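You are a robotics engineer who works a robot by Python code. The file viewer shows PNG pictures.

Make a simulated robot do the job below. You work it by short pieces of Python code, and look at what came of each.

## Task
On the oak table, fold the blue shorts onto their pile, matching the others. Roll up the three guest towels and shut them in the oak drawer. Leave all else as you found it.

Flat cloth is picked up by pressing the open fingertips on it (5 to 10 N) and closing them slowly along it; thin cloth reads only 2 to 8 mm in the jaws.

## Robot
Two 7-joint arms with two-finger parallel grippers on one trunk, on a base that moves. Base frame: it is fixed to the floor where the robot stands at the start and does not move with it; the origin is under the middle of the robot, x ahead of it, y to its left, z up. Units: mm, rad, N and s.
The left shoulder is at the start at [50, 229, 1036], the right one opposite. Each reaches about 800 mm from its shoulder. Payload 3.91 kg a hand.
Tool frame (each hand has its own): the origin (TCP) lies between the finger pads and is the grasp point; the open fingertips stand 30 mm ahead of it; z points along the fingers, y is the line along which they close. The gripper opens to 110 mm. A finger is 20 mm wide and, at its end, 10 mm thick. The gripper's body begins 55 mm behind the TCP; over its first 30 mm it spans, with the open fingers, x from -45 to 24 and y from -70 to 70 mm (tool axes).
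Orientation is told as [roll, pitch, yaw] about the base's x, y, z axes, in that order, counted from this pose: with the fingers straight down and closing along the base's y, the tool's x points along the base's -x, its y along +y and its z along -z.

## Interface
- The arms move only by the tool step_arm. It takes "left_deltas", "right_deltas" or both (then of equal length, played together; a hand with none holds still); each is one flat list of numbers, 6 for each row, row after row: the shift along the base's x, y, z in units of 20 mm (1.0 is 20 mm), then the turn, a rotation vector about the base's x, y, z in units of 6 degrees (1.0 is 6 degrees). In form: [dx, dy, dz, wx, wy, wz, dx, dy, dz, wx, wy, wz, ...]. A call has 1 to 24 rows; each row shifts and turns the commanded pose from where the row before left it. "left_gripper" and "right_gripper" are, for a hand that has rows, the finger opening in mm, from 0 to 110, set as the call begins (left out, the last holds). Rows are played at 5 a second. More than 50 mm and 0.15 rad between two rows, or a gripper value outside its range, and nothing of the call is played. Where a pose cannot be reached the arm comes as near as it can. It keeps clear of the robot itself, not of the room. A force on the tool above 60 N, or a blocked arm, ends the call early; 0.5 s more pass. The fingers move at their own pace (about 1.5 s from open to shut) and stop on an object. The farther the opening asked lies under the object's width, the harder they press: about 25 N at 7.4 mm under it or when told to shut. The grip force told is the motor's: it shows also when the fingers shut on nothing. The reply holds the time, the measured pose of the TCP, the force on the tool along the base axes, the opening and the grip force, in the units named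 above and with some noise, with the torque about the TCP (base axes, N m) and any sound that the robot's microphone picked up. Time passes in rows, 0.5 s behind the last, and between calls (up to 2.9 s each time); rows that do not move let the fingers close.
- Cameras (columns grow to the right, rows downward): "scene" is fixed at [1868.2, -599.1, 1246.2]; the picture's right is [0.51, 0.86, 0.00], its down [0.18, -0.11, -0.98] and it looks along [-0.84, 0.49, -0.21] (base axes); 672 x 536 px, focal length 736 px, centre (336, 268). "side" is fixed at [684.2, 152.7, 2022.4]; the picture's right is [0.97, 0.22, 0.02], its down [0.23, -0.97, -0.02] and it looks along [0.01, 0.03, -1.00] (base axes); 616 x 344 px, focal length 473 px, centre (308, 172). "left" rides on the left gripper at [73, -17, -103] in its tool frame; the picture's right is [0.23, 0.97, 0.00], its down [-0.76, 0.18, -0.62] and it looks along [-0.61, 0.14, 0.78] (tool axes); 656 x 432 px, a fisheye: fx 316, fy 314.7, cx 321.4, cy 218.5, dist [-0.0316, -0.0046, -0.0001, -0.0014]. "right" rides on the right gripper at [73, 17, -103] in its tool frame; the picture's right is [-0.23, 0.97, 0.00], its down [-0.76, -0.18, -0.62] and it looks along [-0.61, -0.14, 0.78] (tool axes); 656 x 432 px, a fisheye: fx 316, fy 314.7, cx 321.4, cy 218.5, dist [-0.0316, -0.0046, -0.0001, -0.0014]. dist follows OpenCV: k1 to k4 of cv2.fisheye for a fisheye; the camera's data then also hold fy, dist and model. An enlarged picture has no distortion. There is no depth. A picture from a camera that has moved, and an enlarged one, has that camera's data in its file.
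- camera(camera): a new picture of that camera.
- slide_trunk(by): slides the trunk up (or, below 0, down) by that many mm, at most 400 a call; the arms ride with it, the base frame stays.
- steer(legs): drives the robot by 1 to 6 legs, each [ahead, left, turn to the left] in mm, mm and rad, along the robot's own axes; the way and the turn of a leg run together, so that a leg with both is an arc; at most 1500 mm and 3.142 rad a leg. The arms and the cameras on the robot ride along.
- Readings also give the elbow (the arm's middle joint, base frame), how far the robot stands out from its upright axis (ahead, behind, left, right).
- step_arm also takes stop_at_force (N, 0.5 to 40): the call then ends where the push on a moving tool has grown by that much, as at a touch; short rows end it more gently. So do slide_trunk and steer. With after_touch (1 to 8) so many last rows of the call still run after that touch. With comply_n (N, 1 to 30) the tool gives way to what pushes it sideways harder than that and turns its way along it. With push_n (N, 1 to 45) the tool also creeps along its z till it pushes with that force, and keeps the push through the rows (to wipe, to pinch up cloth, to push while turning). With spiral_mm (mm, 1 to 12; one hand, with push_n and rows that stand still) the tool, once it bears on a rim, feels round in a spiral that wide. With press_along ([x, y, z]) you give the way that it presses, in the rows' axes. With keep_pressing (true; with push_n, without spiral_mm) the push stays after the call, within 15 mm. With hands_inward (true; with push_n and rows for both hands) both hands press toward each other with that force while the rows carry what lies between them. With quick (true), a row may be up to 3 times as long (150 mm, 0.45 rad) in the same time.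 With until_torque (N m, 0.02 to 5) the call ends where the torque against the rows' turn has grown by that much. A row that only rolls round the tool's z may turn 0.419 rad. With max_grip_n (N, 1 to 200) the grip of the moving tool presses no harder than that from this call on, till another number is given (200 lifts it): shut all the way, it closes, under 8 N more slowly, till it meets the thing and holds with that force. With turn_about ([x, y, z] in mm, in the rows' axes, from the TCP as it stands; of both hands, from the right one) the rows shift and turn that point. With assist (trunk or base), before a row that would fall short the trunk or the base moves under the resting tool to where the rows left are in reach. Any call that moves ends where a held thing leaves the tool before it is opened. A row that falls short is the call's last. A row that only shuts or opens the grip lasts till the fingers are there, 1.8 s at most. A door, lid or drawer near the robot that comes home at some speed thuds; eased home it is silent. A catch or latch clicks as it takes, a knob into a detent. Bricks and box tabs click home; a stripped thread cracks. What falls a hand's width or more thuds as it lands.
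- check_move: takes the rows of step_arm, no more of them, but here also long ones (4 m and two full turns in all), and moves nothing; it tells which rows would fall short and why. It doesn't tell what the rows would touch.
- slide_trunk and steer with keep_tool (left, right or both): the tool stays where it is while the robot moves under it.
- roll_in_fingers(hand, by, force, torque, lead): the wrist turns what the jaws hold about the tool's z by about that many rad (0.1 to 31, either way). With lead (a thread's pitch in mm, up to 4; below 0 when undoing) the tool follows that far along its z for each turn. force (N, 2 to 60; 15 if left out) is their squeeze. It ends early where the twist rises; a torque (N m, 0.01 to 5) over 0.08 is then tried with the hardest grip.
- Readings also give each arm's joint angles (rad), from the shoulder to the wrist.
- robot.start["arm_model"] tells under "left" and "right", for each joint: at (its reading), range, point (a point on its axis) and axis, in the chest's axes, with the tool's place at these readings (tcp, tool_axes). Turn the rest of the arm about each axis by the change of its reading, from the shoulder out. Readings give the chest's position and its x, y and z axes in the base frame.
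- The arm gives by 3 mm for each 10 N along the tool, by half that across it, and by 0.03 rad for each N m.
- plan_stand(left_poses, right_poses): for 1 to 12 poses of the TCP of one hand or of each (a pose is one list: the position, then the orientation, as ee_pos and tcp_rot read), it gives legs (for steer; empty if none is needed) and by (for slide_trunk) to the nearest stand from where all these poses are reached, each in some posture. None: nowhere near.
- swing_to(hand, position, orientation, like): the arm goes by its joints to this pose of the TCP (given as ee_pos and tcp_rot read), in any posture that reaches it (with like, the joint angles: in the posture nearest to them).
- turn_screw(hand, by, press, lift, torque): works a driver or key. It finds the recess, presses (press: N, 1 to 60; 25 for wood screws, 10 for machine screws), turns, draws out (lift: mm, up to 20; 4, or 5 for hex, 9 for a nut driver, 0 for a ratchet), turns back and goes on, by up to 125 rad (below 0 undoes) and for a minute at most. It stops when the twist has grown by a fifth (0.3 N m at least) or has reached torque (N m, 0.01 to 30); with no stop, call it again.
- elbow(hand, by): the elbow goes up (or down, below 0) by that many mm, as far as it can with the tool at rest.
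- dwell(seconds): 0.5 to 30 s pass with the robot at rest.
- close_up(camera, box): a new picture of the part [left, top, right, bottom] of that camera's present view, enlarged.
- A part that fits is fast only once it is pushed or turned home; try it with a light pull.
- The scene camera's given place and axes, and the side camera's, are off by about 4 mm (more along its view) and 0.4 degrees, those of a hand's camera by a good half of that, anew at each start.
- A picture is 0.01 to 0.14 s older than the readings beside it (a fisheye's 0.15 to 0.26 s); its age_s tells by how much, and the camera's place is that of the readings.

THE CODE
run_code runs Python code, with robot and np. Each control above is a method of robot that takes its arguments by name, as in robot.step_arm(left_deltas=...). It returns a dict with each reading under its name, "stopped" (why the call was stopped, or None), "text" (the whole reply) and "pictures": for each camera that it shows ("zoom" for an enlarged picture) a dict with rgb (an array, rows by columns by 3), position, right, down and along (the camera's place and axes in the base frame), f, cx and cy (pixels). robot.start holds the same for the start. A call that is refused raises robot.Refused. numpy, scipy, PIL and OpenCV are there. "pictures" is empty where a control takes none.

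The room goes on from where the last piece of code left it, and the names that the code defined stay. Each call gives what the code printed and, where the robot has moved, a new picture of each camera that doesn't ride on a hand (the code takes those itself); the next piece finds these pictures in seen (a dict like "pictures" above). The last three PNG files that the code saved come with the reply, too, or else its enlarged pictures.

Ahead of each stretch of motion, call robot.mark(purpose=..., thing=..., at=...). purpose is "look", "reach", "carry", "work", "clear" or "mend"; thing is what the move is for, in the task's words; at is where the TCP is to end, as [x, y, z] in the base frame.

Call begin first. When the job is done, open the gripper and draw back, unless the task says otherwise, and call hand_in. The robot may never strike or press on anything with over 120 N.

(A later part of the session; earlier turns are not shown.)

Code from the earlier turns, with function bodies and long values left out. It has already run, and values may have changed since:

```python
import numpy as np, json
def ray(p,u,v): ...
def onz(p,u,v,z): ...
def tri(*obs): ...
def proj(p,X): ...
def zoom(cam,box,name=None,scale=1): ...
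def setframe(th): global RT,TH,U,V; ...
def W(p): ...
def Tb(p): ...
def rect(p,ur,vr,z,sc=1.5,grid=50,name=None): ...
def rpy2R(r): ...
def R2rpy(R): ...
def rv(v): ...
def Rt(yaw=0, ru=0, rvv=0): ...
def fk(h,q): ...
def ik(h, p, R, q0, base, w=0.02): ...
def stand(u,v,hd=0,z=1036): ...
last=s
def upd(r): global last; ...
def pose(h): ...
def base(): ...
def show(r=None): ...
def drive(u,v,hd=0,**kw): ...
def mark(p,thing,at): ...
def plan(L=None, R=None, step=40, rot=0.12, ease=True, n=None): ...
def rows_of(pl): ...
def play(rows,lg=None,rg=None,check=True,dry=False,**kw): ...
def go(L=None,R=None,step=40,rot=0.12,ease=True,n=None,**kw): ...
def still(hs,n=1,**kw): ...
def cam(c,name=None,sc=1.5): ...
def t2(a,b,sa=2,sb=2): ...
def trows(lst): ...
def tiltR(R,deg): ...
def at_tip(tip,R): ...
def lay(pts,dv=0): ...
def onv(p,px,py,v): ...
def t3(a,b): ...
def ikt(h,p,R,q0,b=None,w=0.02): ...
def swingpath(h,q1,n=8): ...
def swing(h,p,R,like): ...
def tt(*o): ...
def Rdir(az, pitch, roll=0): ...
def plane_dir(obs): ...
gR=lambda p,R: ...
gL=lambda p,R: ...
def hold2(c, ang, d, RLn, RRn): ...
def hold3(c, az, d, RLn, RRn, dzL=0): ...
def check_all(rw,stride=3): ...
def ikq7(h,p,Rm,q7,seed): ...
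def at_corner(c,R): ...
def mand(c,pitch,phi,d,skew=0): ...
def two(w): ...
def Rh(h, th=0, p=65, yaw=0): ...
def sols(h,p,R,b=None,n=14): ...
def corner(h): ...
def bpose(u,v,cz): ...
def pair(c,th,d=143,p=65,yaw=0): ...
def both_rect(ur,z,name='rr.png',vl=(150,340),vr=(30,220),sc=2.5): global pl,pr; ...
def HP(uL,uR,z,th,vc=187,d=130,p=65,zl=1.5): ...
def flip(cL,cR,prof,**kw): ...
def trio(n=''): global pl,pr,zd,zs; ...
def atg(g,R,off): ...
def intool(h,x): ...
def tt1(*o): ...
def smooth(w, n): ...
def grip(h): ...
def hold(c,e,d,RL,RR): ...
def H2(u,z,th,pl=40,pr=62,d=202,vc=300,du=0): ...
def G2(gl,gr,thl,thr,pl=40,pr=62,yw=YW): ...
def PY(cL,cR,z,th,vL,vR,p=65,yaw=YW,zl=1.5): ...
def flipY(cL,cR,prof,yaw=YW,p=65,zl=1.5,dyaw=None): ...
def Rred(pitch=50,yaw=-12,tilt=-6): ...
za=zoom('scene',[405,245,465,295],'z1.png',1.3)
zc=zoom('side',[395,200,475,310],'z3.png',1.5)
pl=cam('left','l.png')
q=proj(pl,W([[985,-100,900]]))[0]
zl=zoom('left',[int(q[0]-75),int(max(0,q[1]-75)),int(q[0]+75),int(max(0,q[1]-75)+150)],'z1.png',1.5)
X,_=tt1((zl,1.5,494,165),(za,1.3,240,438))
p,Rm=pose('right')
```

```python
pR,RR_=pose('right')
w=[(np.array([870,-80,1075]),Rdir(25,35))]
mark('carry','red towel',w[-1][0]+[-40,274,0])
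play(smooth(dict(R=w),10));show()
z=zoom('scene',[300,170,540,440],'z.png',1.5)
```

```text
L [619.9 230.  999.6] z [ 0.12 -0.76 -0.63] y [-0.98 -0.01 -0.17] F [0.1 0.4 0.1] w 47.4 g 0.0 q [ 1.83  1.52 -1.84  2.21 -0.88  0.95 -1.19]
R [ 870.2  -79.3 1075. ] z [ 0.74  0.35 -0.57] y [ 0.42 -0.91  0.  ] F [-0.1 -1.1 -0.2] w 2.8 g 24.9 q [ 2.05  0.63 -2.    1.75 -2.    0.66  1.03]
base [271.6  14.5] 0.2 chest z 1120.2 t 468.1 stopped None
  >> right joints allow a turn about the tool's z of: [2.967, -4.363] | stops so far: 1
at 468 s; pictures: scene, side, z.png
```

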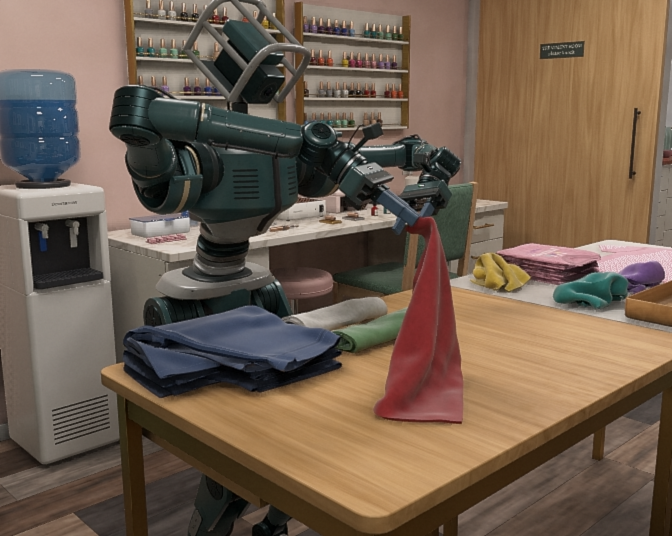

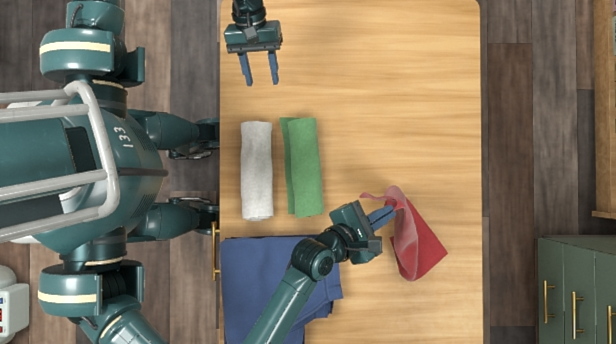

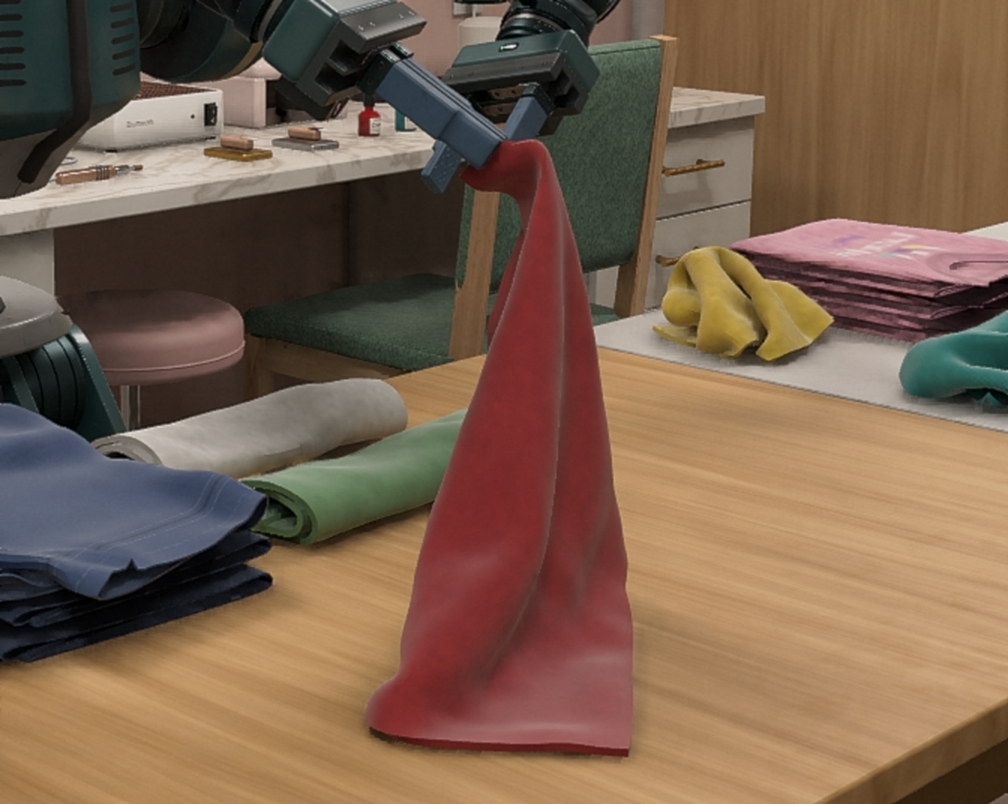

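```python
drive(230,288);show()
ps=cam('side');rect(ps,(500,1200),(-200,480),850,1.3,50,'s.png')
z=zoom('scene',[380,170,600,400],'z.png',1.5)
pl=cam('left','l.png')
```

```text
L [579.9 503.3 999.5] z [ 0.12 -0.76 -0.63] y [-0.98 -0.01 -0.17] F [ 0.   0.  -0.1] w 47.4 g 0.0 q [ 1.83  1.52 -1.84  2.21 -0.88  0.95 -1.19]
R [ 829.3  192.9 1074.2] z [ 0.74  0.34 -0.57] y [ 0.42 -0.91  0.  ] F [ 0.5 -1.1 -0.2] w 2.8 g 25.5 q [ 2.05  0.63 -2.    1.75 -2.    0.66  1.03]
base [229.2 285.7] -0.1 chest z 1120.2 t 472.3 stopped None
  >> stops so far: 1
at 473 s; pictures: scene, side, s.png, z.png, l.png
```

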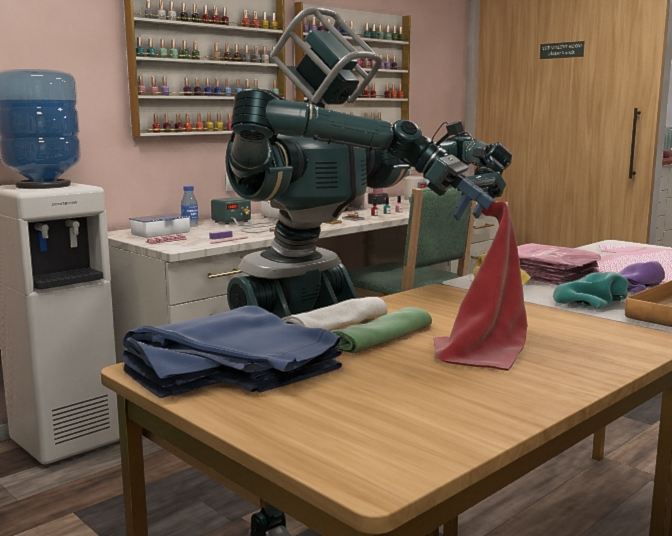

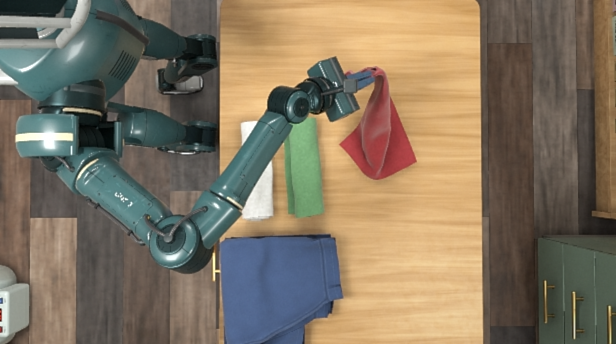

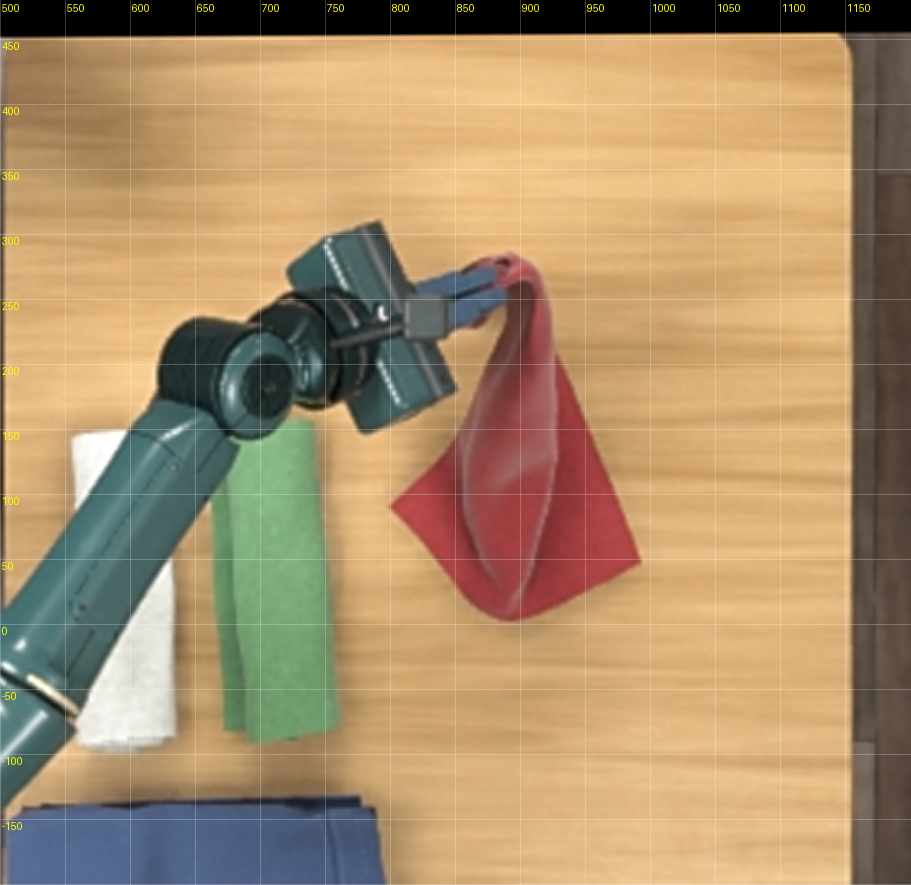

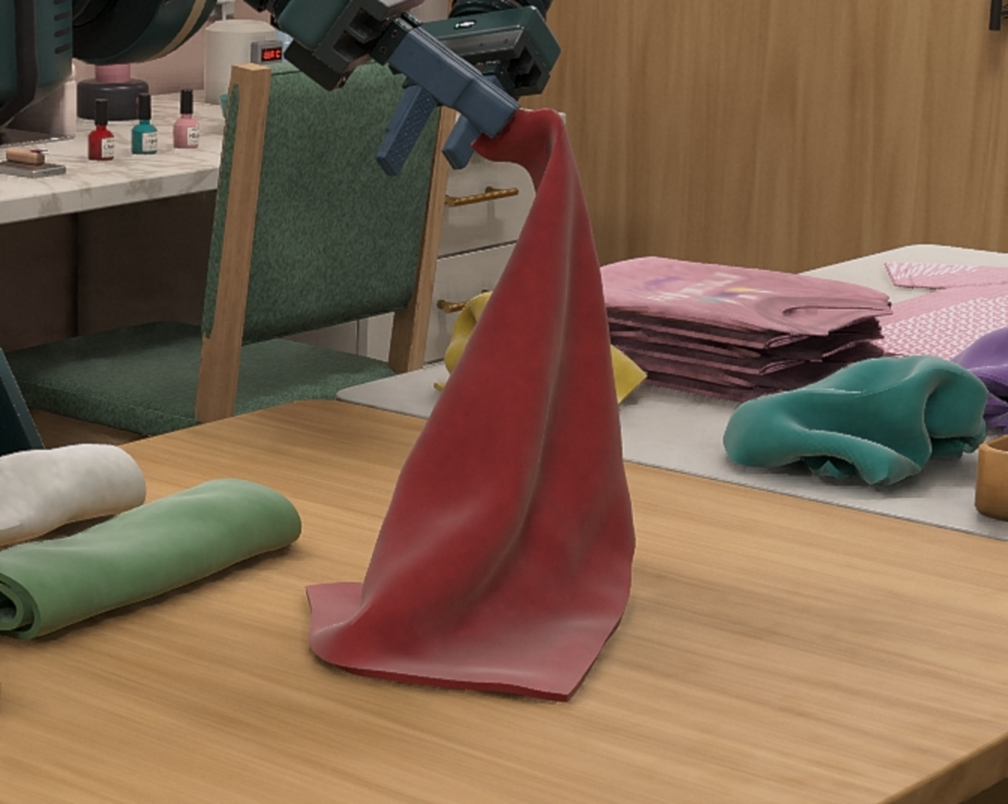

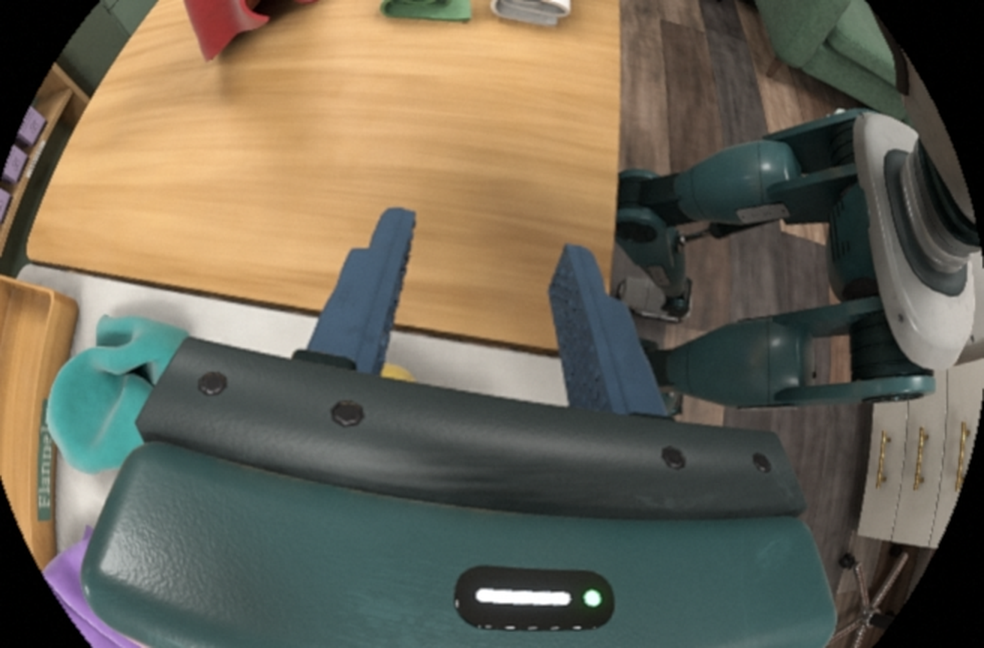

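```python
zl=zoom('left',[70,0,230,130],'z1.png',1.5)
zc=zoom('side',[320,50,420,140],'z2.png',1.6)
zr=zoom('right',[200,60,460,320],'z3.png',1.4)
```

```text
at 473 s; pictures: z1.png, z2.png, z3.png
```

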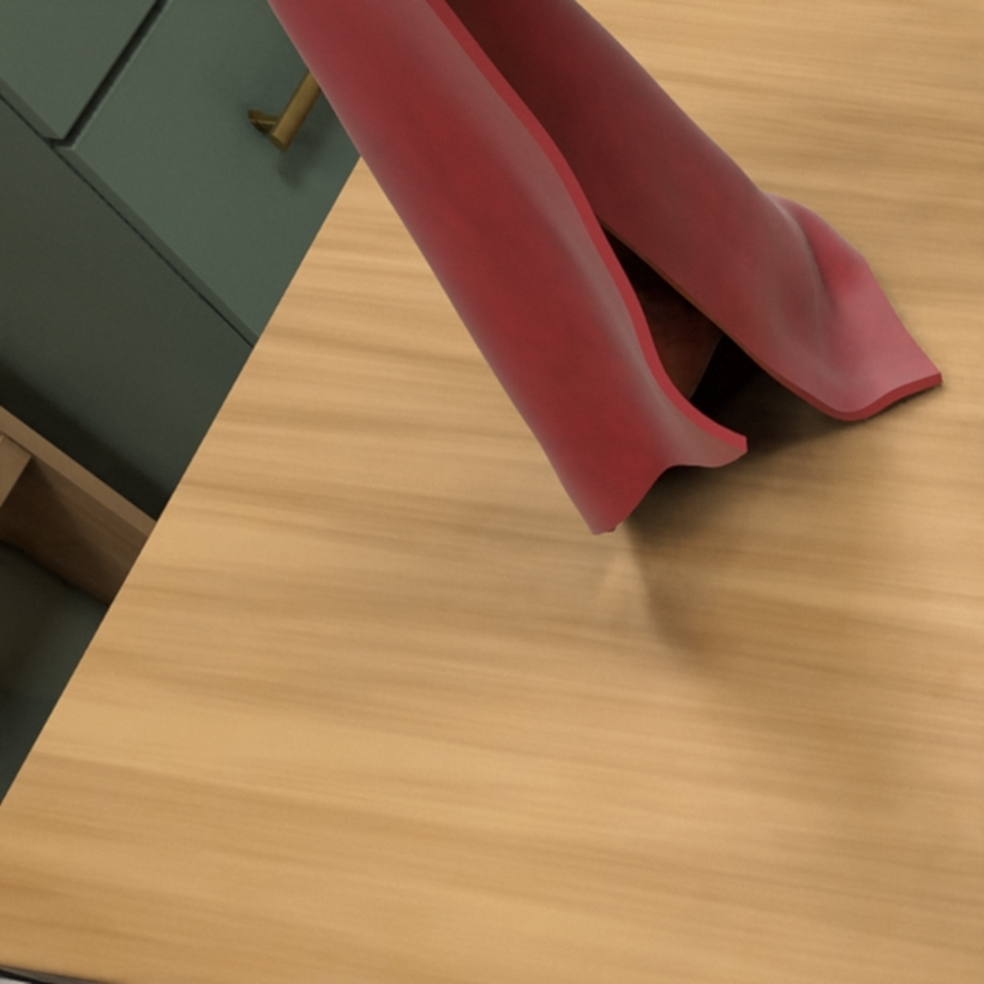

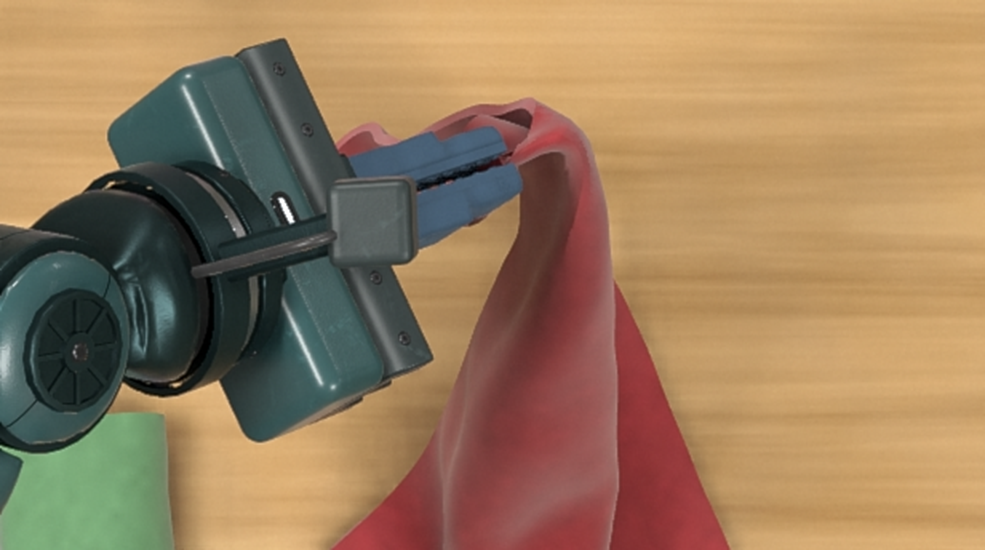

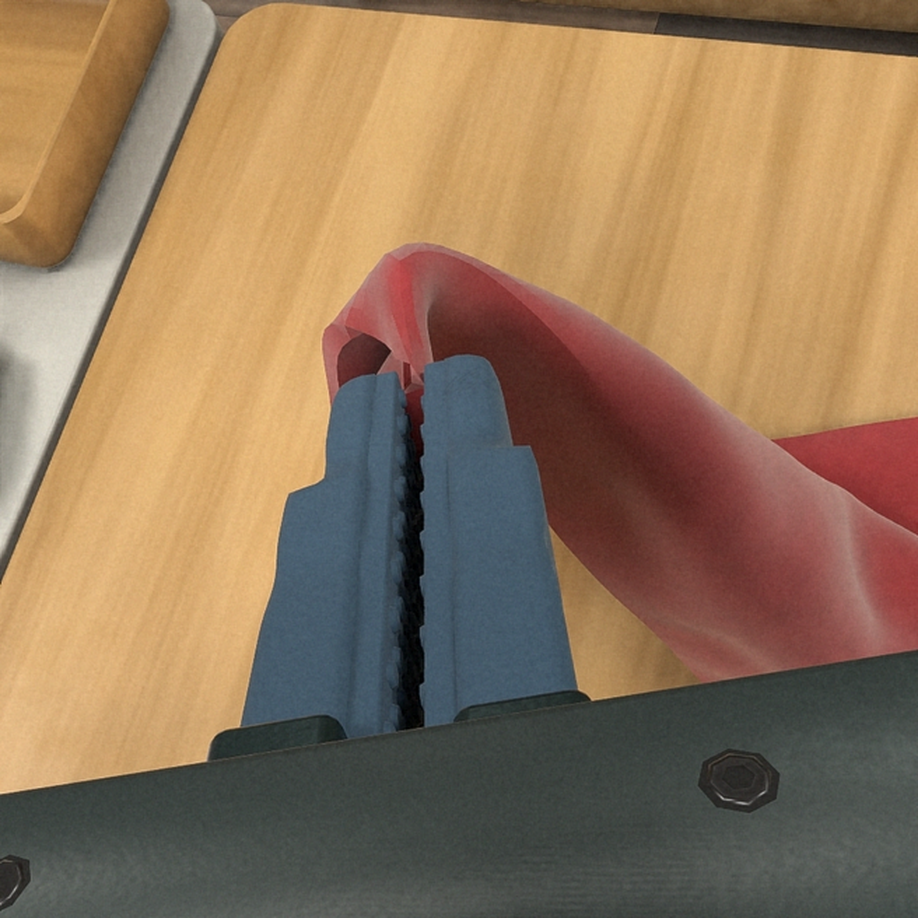

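```python
pR,RR_=pose('right')
w=dict(R=[(np.array([828,250,1150]),Rdir(20,35))],L=[(np.array([640,400,960]),Rdir(-45,15))])
rw=smooth(w,12);print(check_all(rw))
mark('reach','red towel',w['L'][0][0])
play(rw,lg=50);show()
zc=zoom('side',[300,20,420,130],'z2.png',1.5)
pl=cam('left','l.png')
```

```text
(1, 'every row is in reach')
L [639.6 400.  959.7] z [ 0.68 -0.69 -0.26] y [-0.71 -0.71  0.  ] F [-0.   0.3  0. ] w 50.4 g 0.0 q [ 0.51  1.14 -0.9   2.4  -2.85  0.45  0.81]
R [ 828.1  250.1 1150.6] z [ 0.77  0.28 -0.57] y [ 0.34 -0.94 -0.  ] F [ 0.2 -0.8  0.1] w 2.8 g 25.0 q [ 2.16  0.44 -1.92  1.62 -1.84  0.83  1.06]
base [229.2 286. ] -0.1 chest z 1120.7 t 476.1 stopped None
  >> left joints allow a turn about the tool's z of: [3.84, -3.491] | right joints allow a turn about the tool's z of: [2.094, -4.014] | stops so far: 1
at 476 s; pictures: scene, side, z2.png, l.png
```

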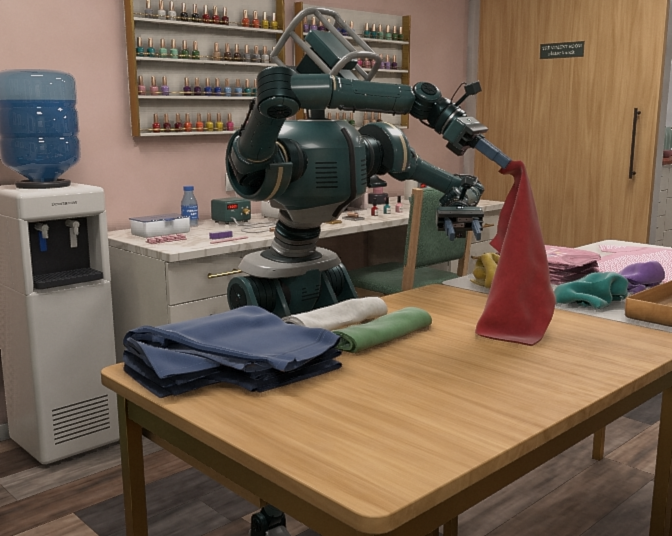

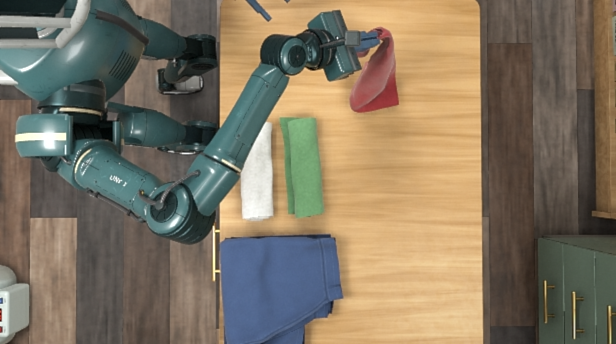

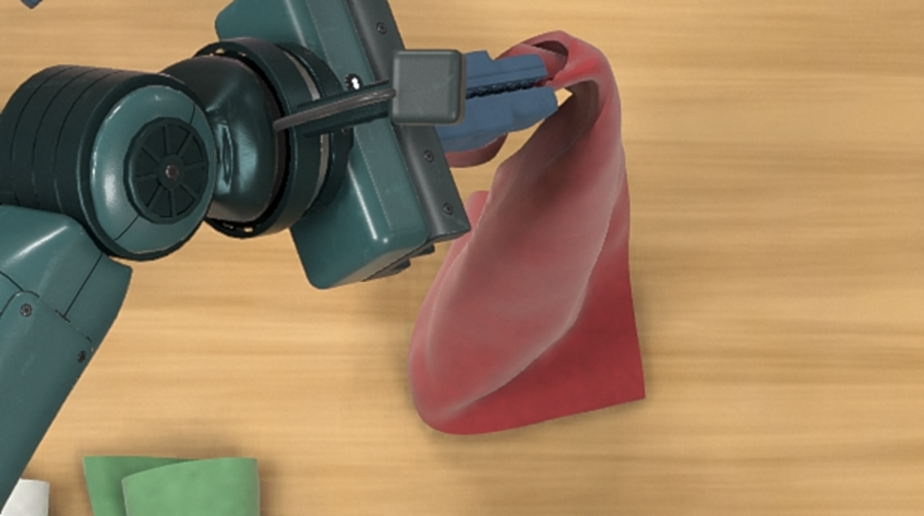

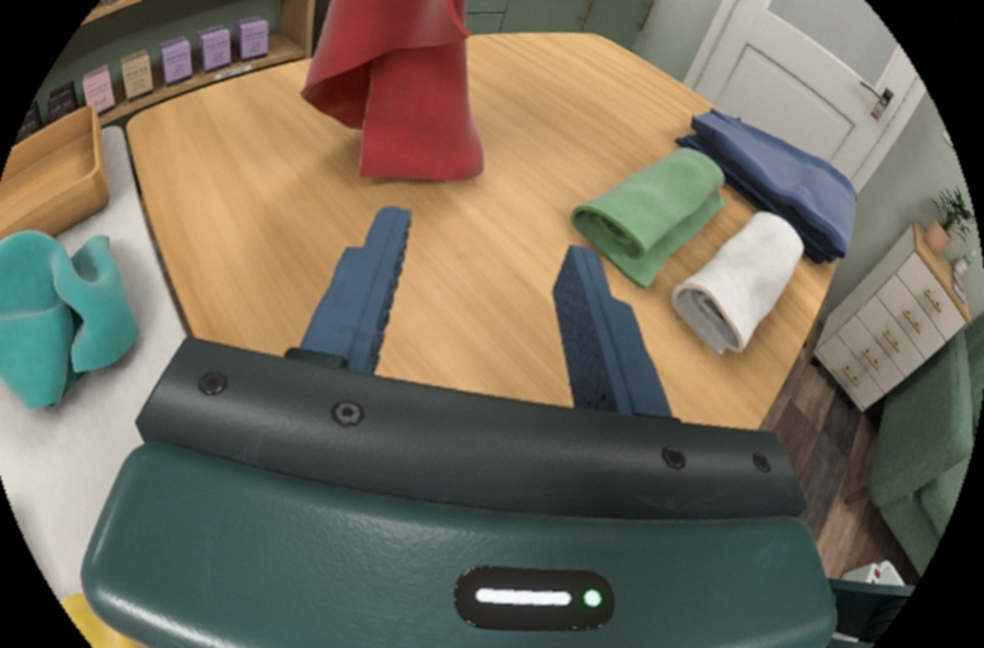

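```python
zl=zoom('left',[180,0,350,110],'z1.png',1.5)
zs_=zoom('scene',[455,150,575,350],'z2.png',1.8)
```

```text
at 477 s; pictures: z1.png, z2.png
```

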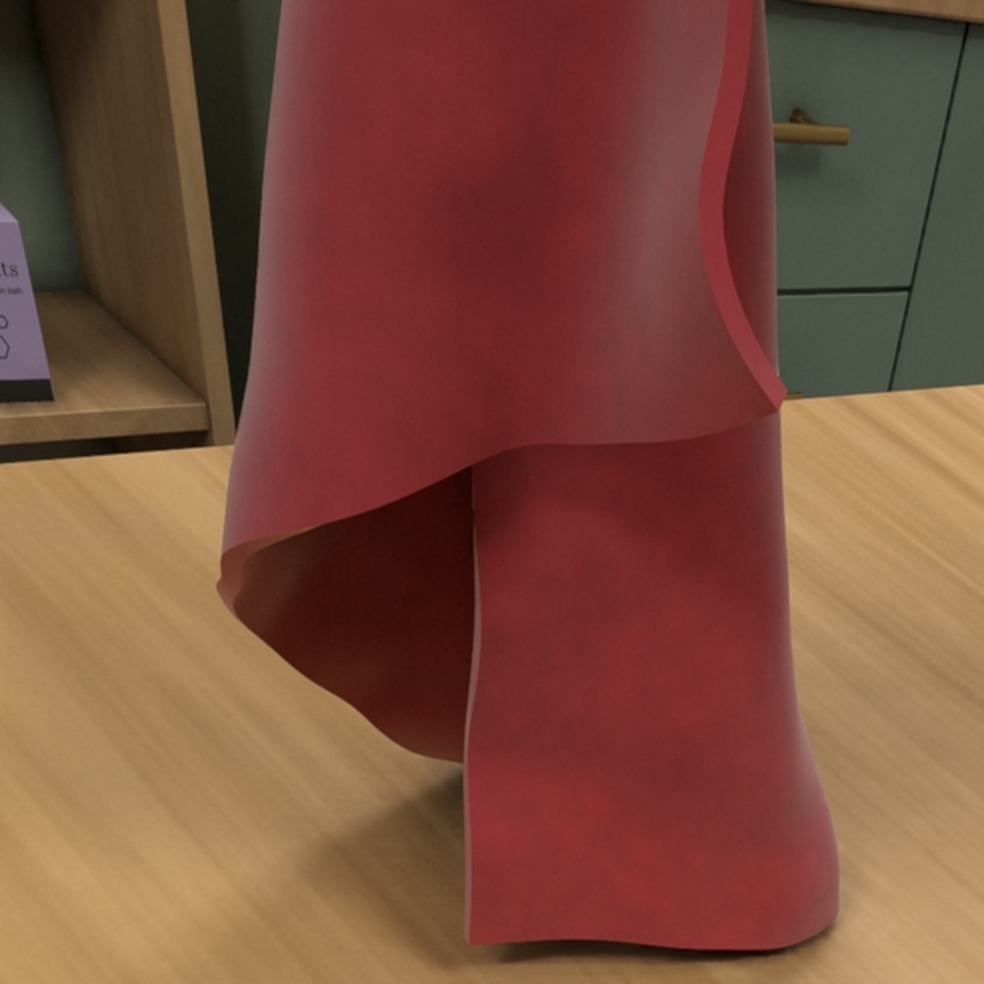

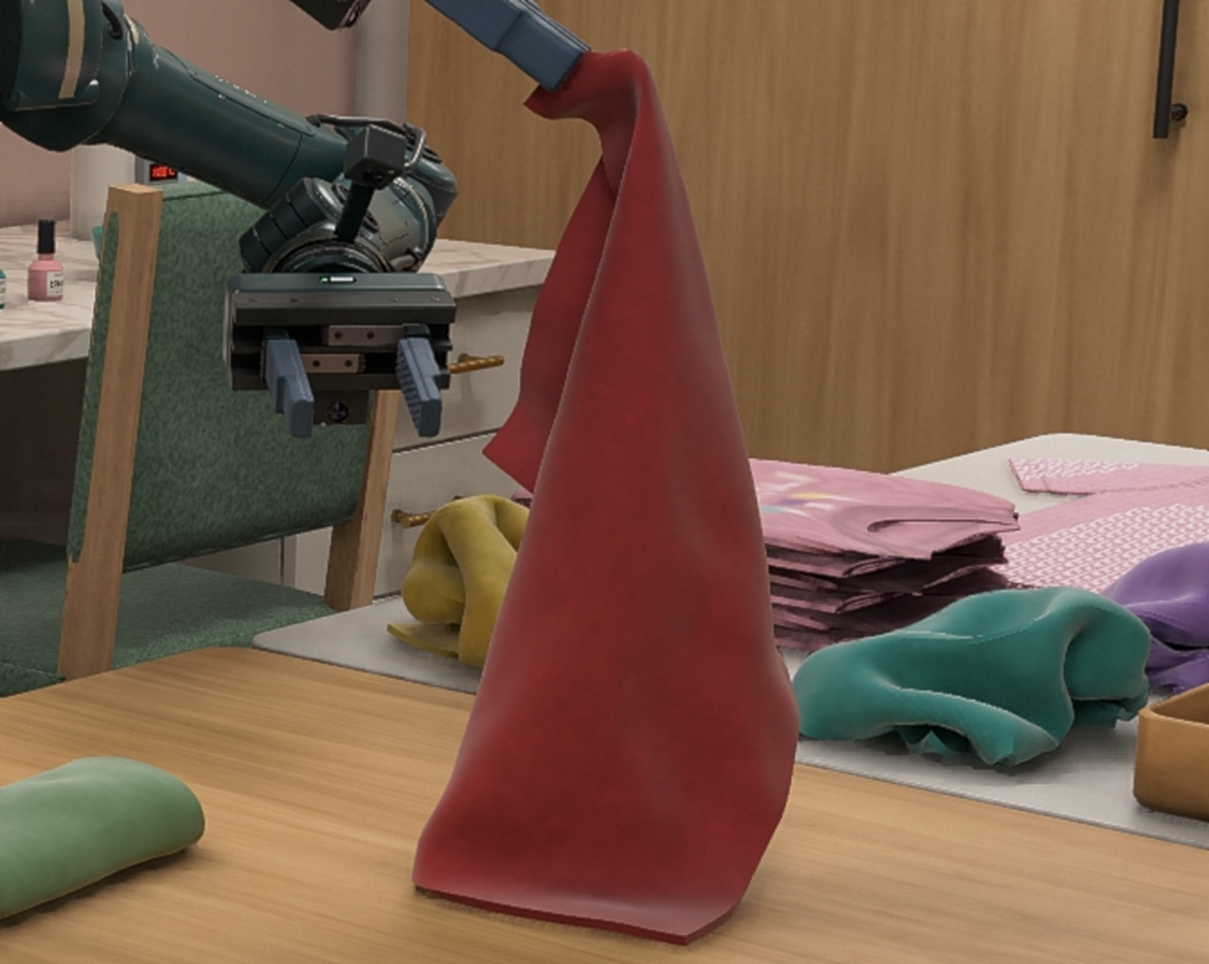

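```python
print('C',tt1((zl,1.5,784,398),(zs_,1.8,484,453)))
def match(pa,sa,pta,pb,sb,poly):
    # point in view a against a polyline in view b
    poly=np.array(poly,float);best=None
    for i in range(len(poly)-1):
        for s in np.linspace(0,1,40):
            q=poly[i]*(1-s)+poly[i+1]*s
            x,e=tri((pa,pta[0]/sa,pta[1]/sa),(pb,q[0]/sb,q[1]/sb))
            if best is None or e[0]<best[0]: best=(e[0],Tb(x).round(0),q.round(0))
    return best
# depth along the left ray for a range of heights: compare with the scene outline
for pt in [(784,398),(740,325),(712,240),(722,130),(738,10),(690,438),(520,445),(230,550)]:
    o,d=ray(zl,pt[0]/1.5,pt[1]/1.5)
    print(pt,[ (Tb(o+d*t).round(0).tolist(),(proj(zs_,o+d*t)[0]*1.8).round(0).tolist()) for t in (240,270,300,330)])
```

```text
C (array([801.98, 271.14, 966.28]), [2.5, 2.5])
(784, 398) [([759.0, 310.0, 984.0], [450.0, 393.0]), ([779.0, 290.0, 975.0], [461.0, 424.0]), ([800.0, 270.0, 965.0], [473.0, 456.0]), ([820.0, 250.0, 956.0], [484.0, 490.0])]
(740, 325) [([765.0, 314.0, 990.0], [469.0, 379.0]), ([787.0, 295.0, 982.0], [482.0, 409.0]), ([808.0, 275.0, 974.0], [497.0, 439.0]), ([829.0, 256.0, 965.0], [511.0, 470.0])]
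(712, 240) [([771.0, 316.0, 998.0], [482.0, 363.0]), ([793.0, 297.0, 991.0], [498.0, 390.0]), ([814.0, 278.0, 983.0], [514.0, 418.0]), ([836.0, 259.0, 976.0], [531.0, 447.0])]
(722, 130) [([773.0, 315.0, 1009.0], [486.0, 340.0]), ([795.0, 296.0, 1003.0], [502.0, 364.0]), ([817.0, 277.0, 997.0], [519.0, 388.0]), ([839.0, 258.0, 991.0], [536.0, 414.0])]
(738, 10) [([774.0, 314.0, 1020.0], [487.0, 316.0]), ([797.0, 294.0, 1015.0], [504.0, 336.0]), ([819.0, 275.0, 1011.0], [521.0, 357.0]), ([841.0, 256.0, 1006.0], [539.0, 379.0])]
(690, 438) [([765.0, 320.0, 977.0], [476.0, 408.0]), ([787.0, 302.0, 967.0], [490.0, 441.0]), ([808.0, 283.0, 957.0], [506.0, 475.0]), ([829.0, 265.0, 947.0], [521.0, 510.0])]
(520, 445) [([779.0, 340.0, 972.0], [525.0, 417.0]), ([801.0, 324.0, 961.0], [547.0, 451.0]), ([824.0, 308.0, 950.0], [569.0, 487.0]), ([847.0, 292.0, 940.0], [592.0, 524.0])]
(230, 550) [([792.0, 378.0, 955.0], [597.0, 446.0]), ([817.0, 367.0, 943.0], [628.0, 484.0]), ([842.0, 356.0, 930.0], [661.0, 523.0]), ([866.0, 344.0, 917.0], [694.0, 564.0])]
at 477 s; pictures: none, as the robot has not moved
```

```python
for az in (20,10,0,-10):
    Ra=Rdir(az,10);zz=(RT.T@Ra)[:,2];tip=np.array([822,286,972])
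    g=at_tip(tip,Ra)
    print(az,g[0].round(0));go(L=[(g[0]-75*zz,Ra),g],dry=True)
print(robot.start['arm_model']['left'].keys() if isinstance(robot.start['arm_model']['left'],dict) else '')
print([j['range'] for j in robot.start['arm_model']['left']['joints']])
```

```text
20 [794. 276. 977.]
13 rows: left hand would fall short: row 3, 4, 5, 6, 7, 8, 9, 10, 11 (row 3: the arm would meet the robot's body; short by 22.0 mm and 0.087 rad; another posture of the arm reaches the last pose; with assist the robot looks for a place from which the rows are in reach)
10 [793. 281. 977.]
12 rows: left hand would fall short: row 3, 4, 5, 6, 7, 8, 9, 10 (row 3: joint 5 at its end (1 is at the shoulder); short by 19.0 mm and 0.087 rad; another posture of the arm reaches the last pose; with assist the robot looks for a place from which the rows are in reach)
0 [792. 286. 977.]
10 rows: left hand would fall short: row 3, 4, 5, 6, 7, 8 (row 3: the arm would meet the robot's body; short by 15.0 mm and 0.07 rad; another posture of the arm reaches the last pose; with assist the robot looks for a place from which the rows are in reach)
-10 [793. 291. 977.]
9 rows: left hand would fall short: row 3, 4, 5, 6, 7 (row 3: joint 5 at its end (1 is at the shoulder); short by 8.0 mm and 0.035 rad; another posture of the arm reaches the last pose; with assist the robot looks for a place from which the rows are in reach)
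dict_keys(['at', 'range', 'point', 'axis', 'slides', 'tcp', 'tool_axes'])
Traceback (most recent call last):
  File "code198", line 6, in <module>
    print([j['range'] for j in robot.start['arm_model']['left']['joints']])
                               ~~~~~~~~~~~~~~~~~~~~~~~~~~~~~~~~^^^^^^^^^^
KeyError: 'joints'
at 477 s; pictures: scene, side
```

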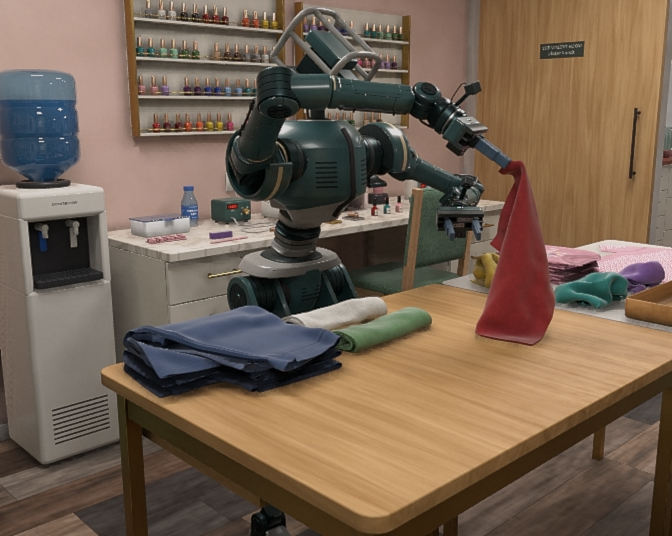

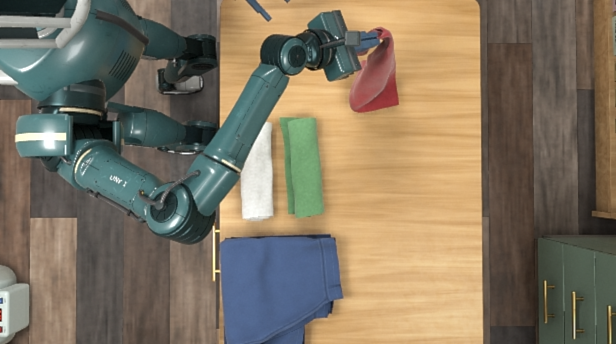

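```python
print(robot.start['arm_model']['left']['range'])
for pch in (18,25,32):
  for az in (10,0,-10):
    Ra=Rdir(az,pch);zz=(RT.T@Ra)[:,2];tip=np.array([822,286,968])
    g=at_tip(tip,Ra)
    rw=rows_of(plan(L=[(g[0]-60*zz,Ra),g]))
    print(pch,az,g[0].round(0),check_all(rw)[1][:150])
```

```text
[[-1.15192, 2.96706], [-0.40143, 2.56563], [-2.56563, 2.56563], [0.03491, 2.51327], [-2.86234, 2.86234], [-2.00713, 2.00713], [-3.00197, 3.00197]]
18 10 [794. 281. 977.] left hand would fall short: row 3, 4, 5, 6, 7, 8, 9 (row 3: joint 5 at its end (1 is at the shoulder); short by 21.0 mm and 0.087 rad; another posture
18 0 [793. 286. 977.] left hand would fall short: row 3, 4, 5, 6, 7, 8 (row 3: joint 5 at its end (1 is at the shoulder); short by 14.0 mm and 0.052 rad; another posture of
18 -10 [794. 291. 977.] left hand would fall short: row 3, 4, 5, 6 (row 3: joint 5 at its end (1 is at the shoulder); short by 17.0 mm and 0.07 rad; another posture of the ar
25 10 [795. 281. 981.] left hand would fall short: row 3, 4, 5, 6, 7, 8, 9 (row 3: joint 5 at its end (1 is at the shoulder); short by 20.0 mm and 0.087 rad; another posture
25 0 [795. 286. 981.] left hand would fall short: row 3, 4, 5, 6, 7, 8 (row 3: joint 5 at its end (1 is at the shoulder); short by 16.0 mm and 0.07 rad; another posture of 
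25 -10 [795. 291. 981.] left hand would fall short: row 3, 4, 5, 6, 7 (row 3: joint 5 at its end (1 is at the shoulder); short by 6.0 mm and 0.017 rad; another posture of the
32 10 [797. 282. 984.] left hand would fall short: row 3, 4, 5, 6, 7, 8, 9, 10 (row 3: joint 5 at its end (1 is at the shoulder); short by 13.0 mm and 0.052 rad; another pos
32 0 [797. 286. 984.] left hand would fall short: row 3, 4, 5, 6, 7, 8 (row 3: joint 5 at its end (1 is at the shoulder); short by 13.0 mm and 0.052 rad; another posture of
32 -10 [797. 290. 984.] every row is in reach
at 477 s; pictures: scene, side
```

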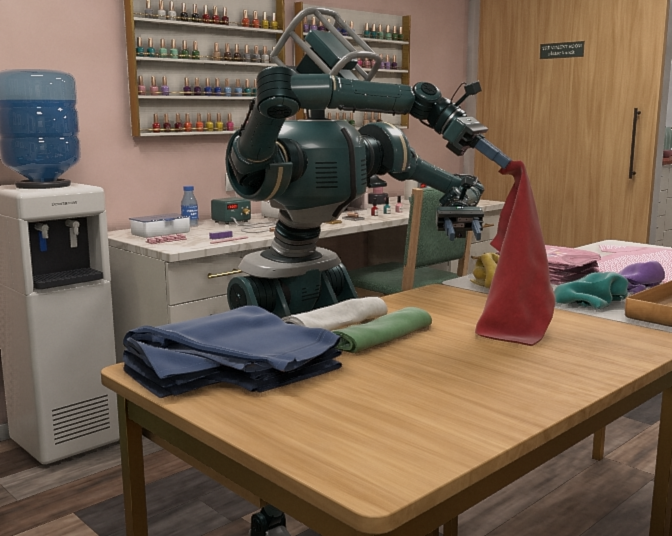

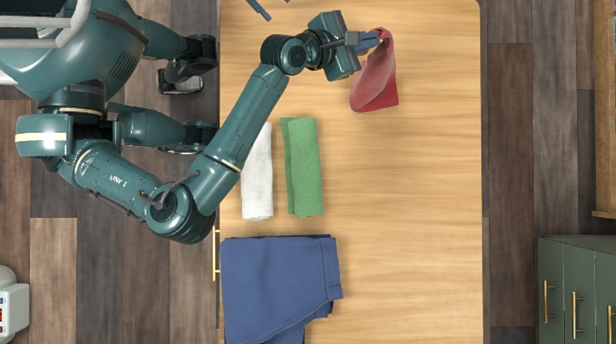

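```python
for pch in (10,18,25):
  for az in (-15,-20,-25,-30):
    Ra=Rdir(az,pch);zz=(RT.T@Ra)[:,2];tip=np.array([822,280,970])
    g=at_tip(tip,Ra)
    rw=rows_of(plan(L=[(g[0]-70*zz,Ra),g]))
    print(pch,az,g[0].round(0),check_all(rw)[1][:130])
```

```text
10 -15 [793. 288. 975.] left hand would fall short: row 3, 4, 5, 6 (row 3: joint 5 at its end (1 is at the shoulder); short by 8.0 mm and 0.035 rad; anoth
10 -20 [794. 290. 975.] left hand would fall short: row 3, 4, 5 (row 3: joint 5 at its end (1 is at the shoulder); short by 10.0 mm and 0.035 rad; another
10 -25 [795. 292. 975.] left hand would fall short: row 4, 5, 6 (row 4: joint 5 at its end (1 is at the shoulder); short by 27.0 mm and 0.087 rad; another
10 -30 [796. 295. 975.] left hand would fall short: row 5, 6, 7 (row 5: the arm would meet the robot's body; short by 25.0 mm and 0.017 rad; another postu
18 -15 [794. 287. 979.] left hand would fall short: row 3, 4, 5, 6 (row 3: joint 5 at its end (1 is at the shoulder); short by 13.0 mm and 0.052 rad; anot
18 -20 [795. 290. 979.] left hand would fall short: row 3, 4, 5 (row 3: joint 5 at its end (1 is at the shoulder); short by 14.0 mm and 0.052 rad; another
18 -25 [796. 292. 979.] left hand would fall short: row 4, 5, 6 (row 4: joint 5 at its end (1 is at the shoulder); short by 29.0 mm and 0.087 rad; another
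18 -30 [797. 294. 979.] left hand would fall short: row 5, 6 (row 5: joint 5 at its end (1 is at the shoulder); short by 10.0 mm and 0.017 rad; another po
25 -15 [796. 287. 983.] left hand would fall short: row 3, 4, 5, 6, 7 (row 3: joint 5 at its end (1 is at the shoulder); short by 4.0 mm and 0.017 rad; an
25 -20 [796. 289. 983.] every row is in reach
25 -25 [797. 291. 983.] every row is in reach
25 -30 [798. 294. 983.] every row is in reach
at 477 s; pictures: scene, side
```

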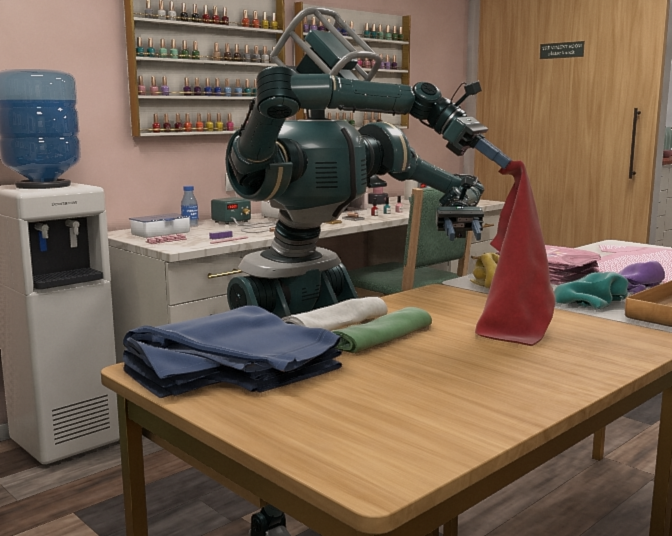

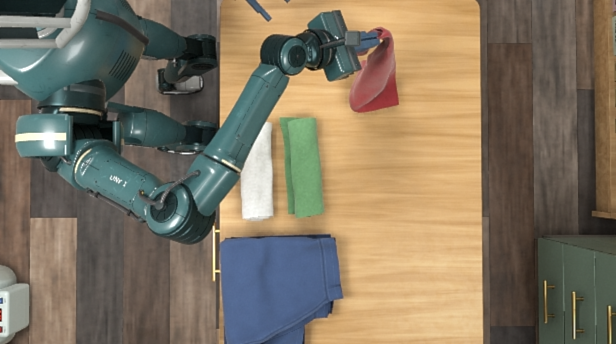

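```python
Ra=Rdir(-12,32);zz=(RT.T@Ra)[:,2];tip=np.array([822,282,966])
g=at_tip(tip,Ra);pre=(g[0]-62*zz,Ra)
rw=rows_of(plan(L=[(np.array([680,360,995]),Rdir(-34,27)),pre],step=30,rot=0.1));print(check_all(rw))
mark('reach','red towel',g[0])
play(rw,lg=46);show()
zl0=zl
zl=zoom('left',[220,20,440,240],'z1.png',1.5)
zs2=zoom('scene',[455,150,575,350],'z2.png',1.8)
```

```text
(1, 'every row is in reach')
L [ 745.7  298.2 1014.9] z [ 0.83 -0.17 -0.53] y [-0.2  -0.98 -0.  ] F [ 0.   0.1 -0.4] w 46.5 g 0.1 q [ 1.1   0.35 -1.1   2.01 -2.83  1.58  1.06]
R [ 828.2  249.9 1150.1] z [ 0.77  0.28 -0.57] y [ 0.34 -0.94 -0.  ] F [ 0.4 -0.8 -0.1] w 2.8 g 24.7 q [ 2.16  0.44 -1.92  1.62 -1.84  0.83  1.06]
base [229.2 286. ] -0.1 chest z 1120.4 t 479.1 stopped None
  >> left joints allow a turn about the tool's z of: [5.411, -1.92] | stops so far: 1
at 479 s; pictures: scene, side, z1.png, z2.png
```

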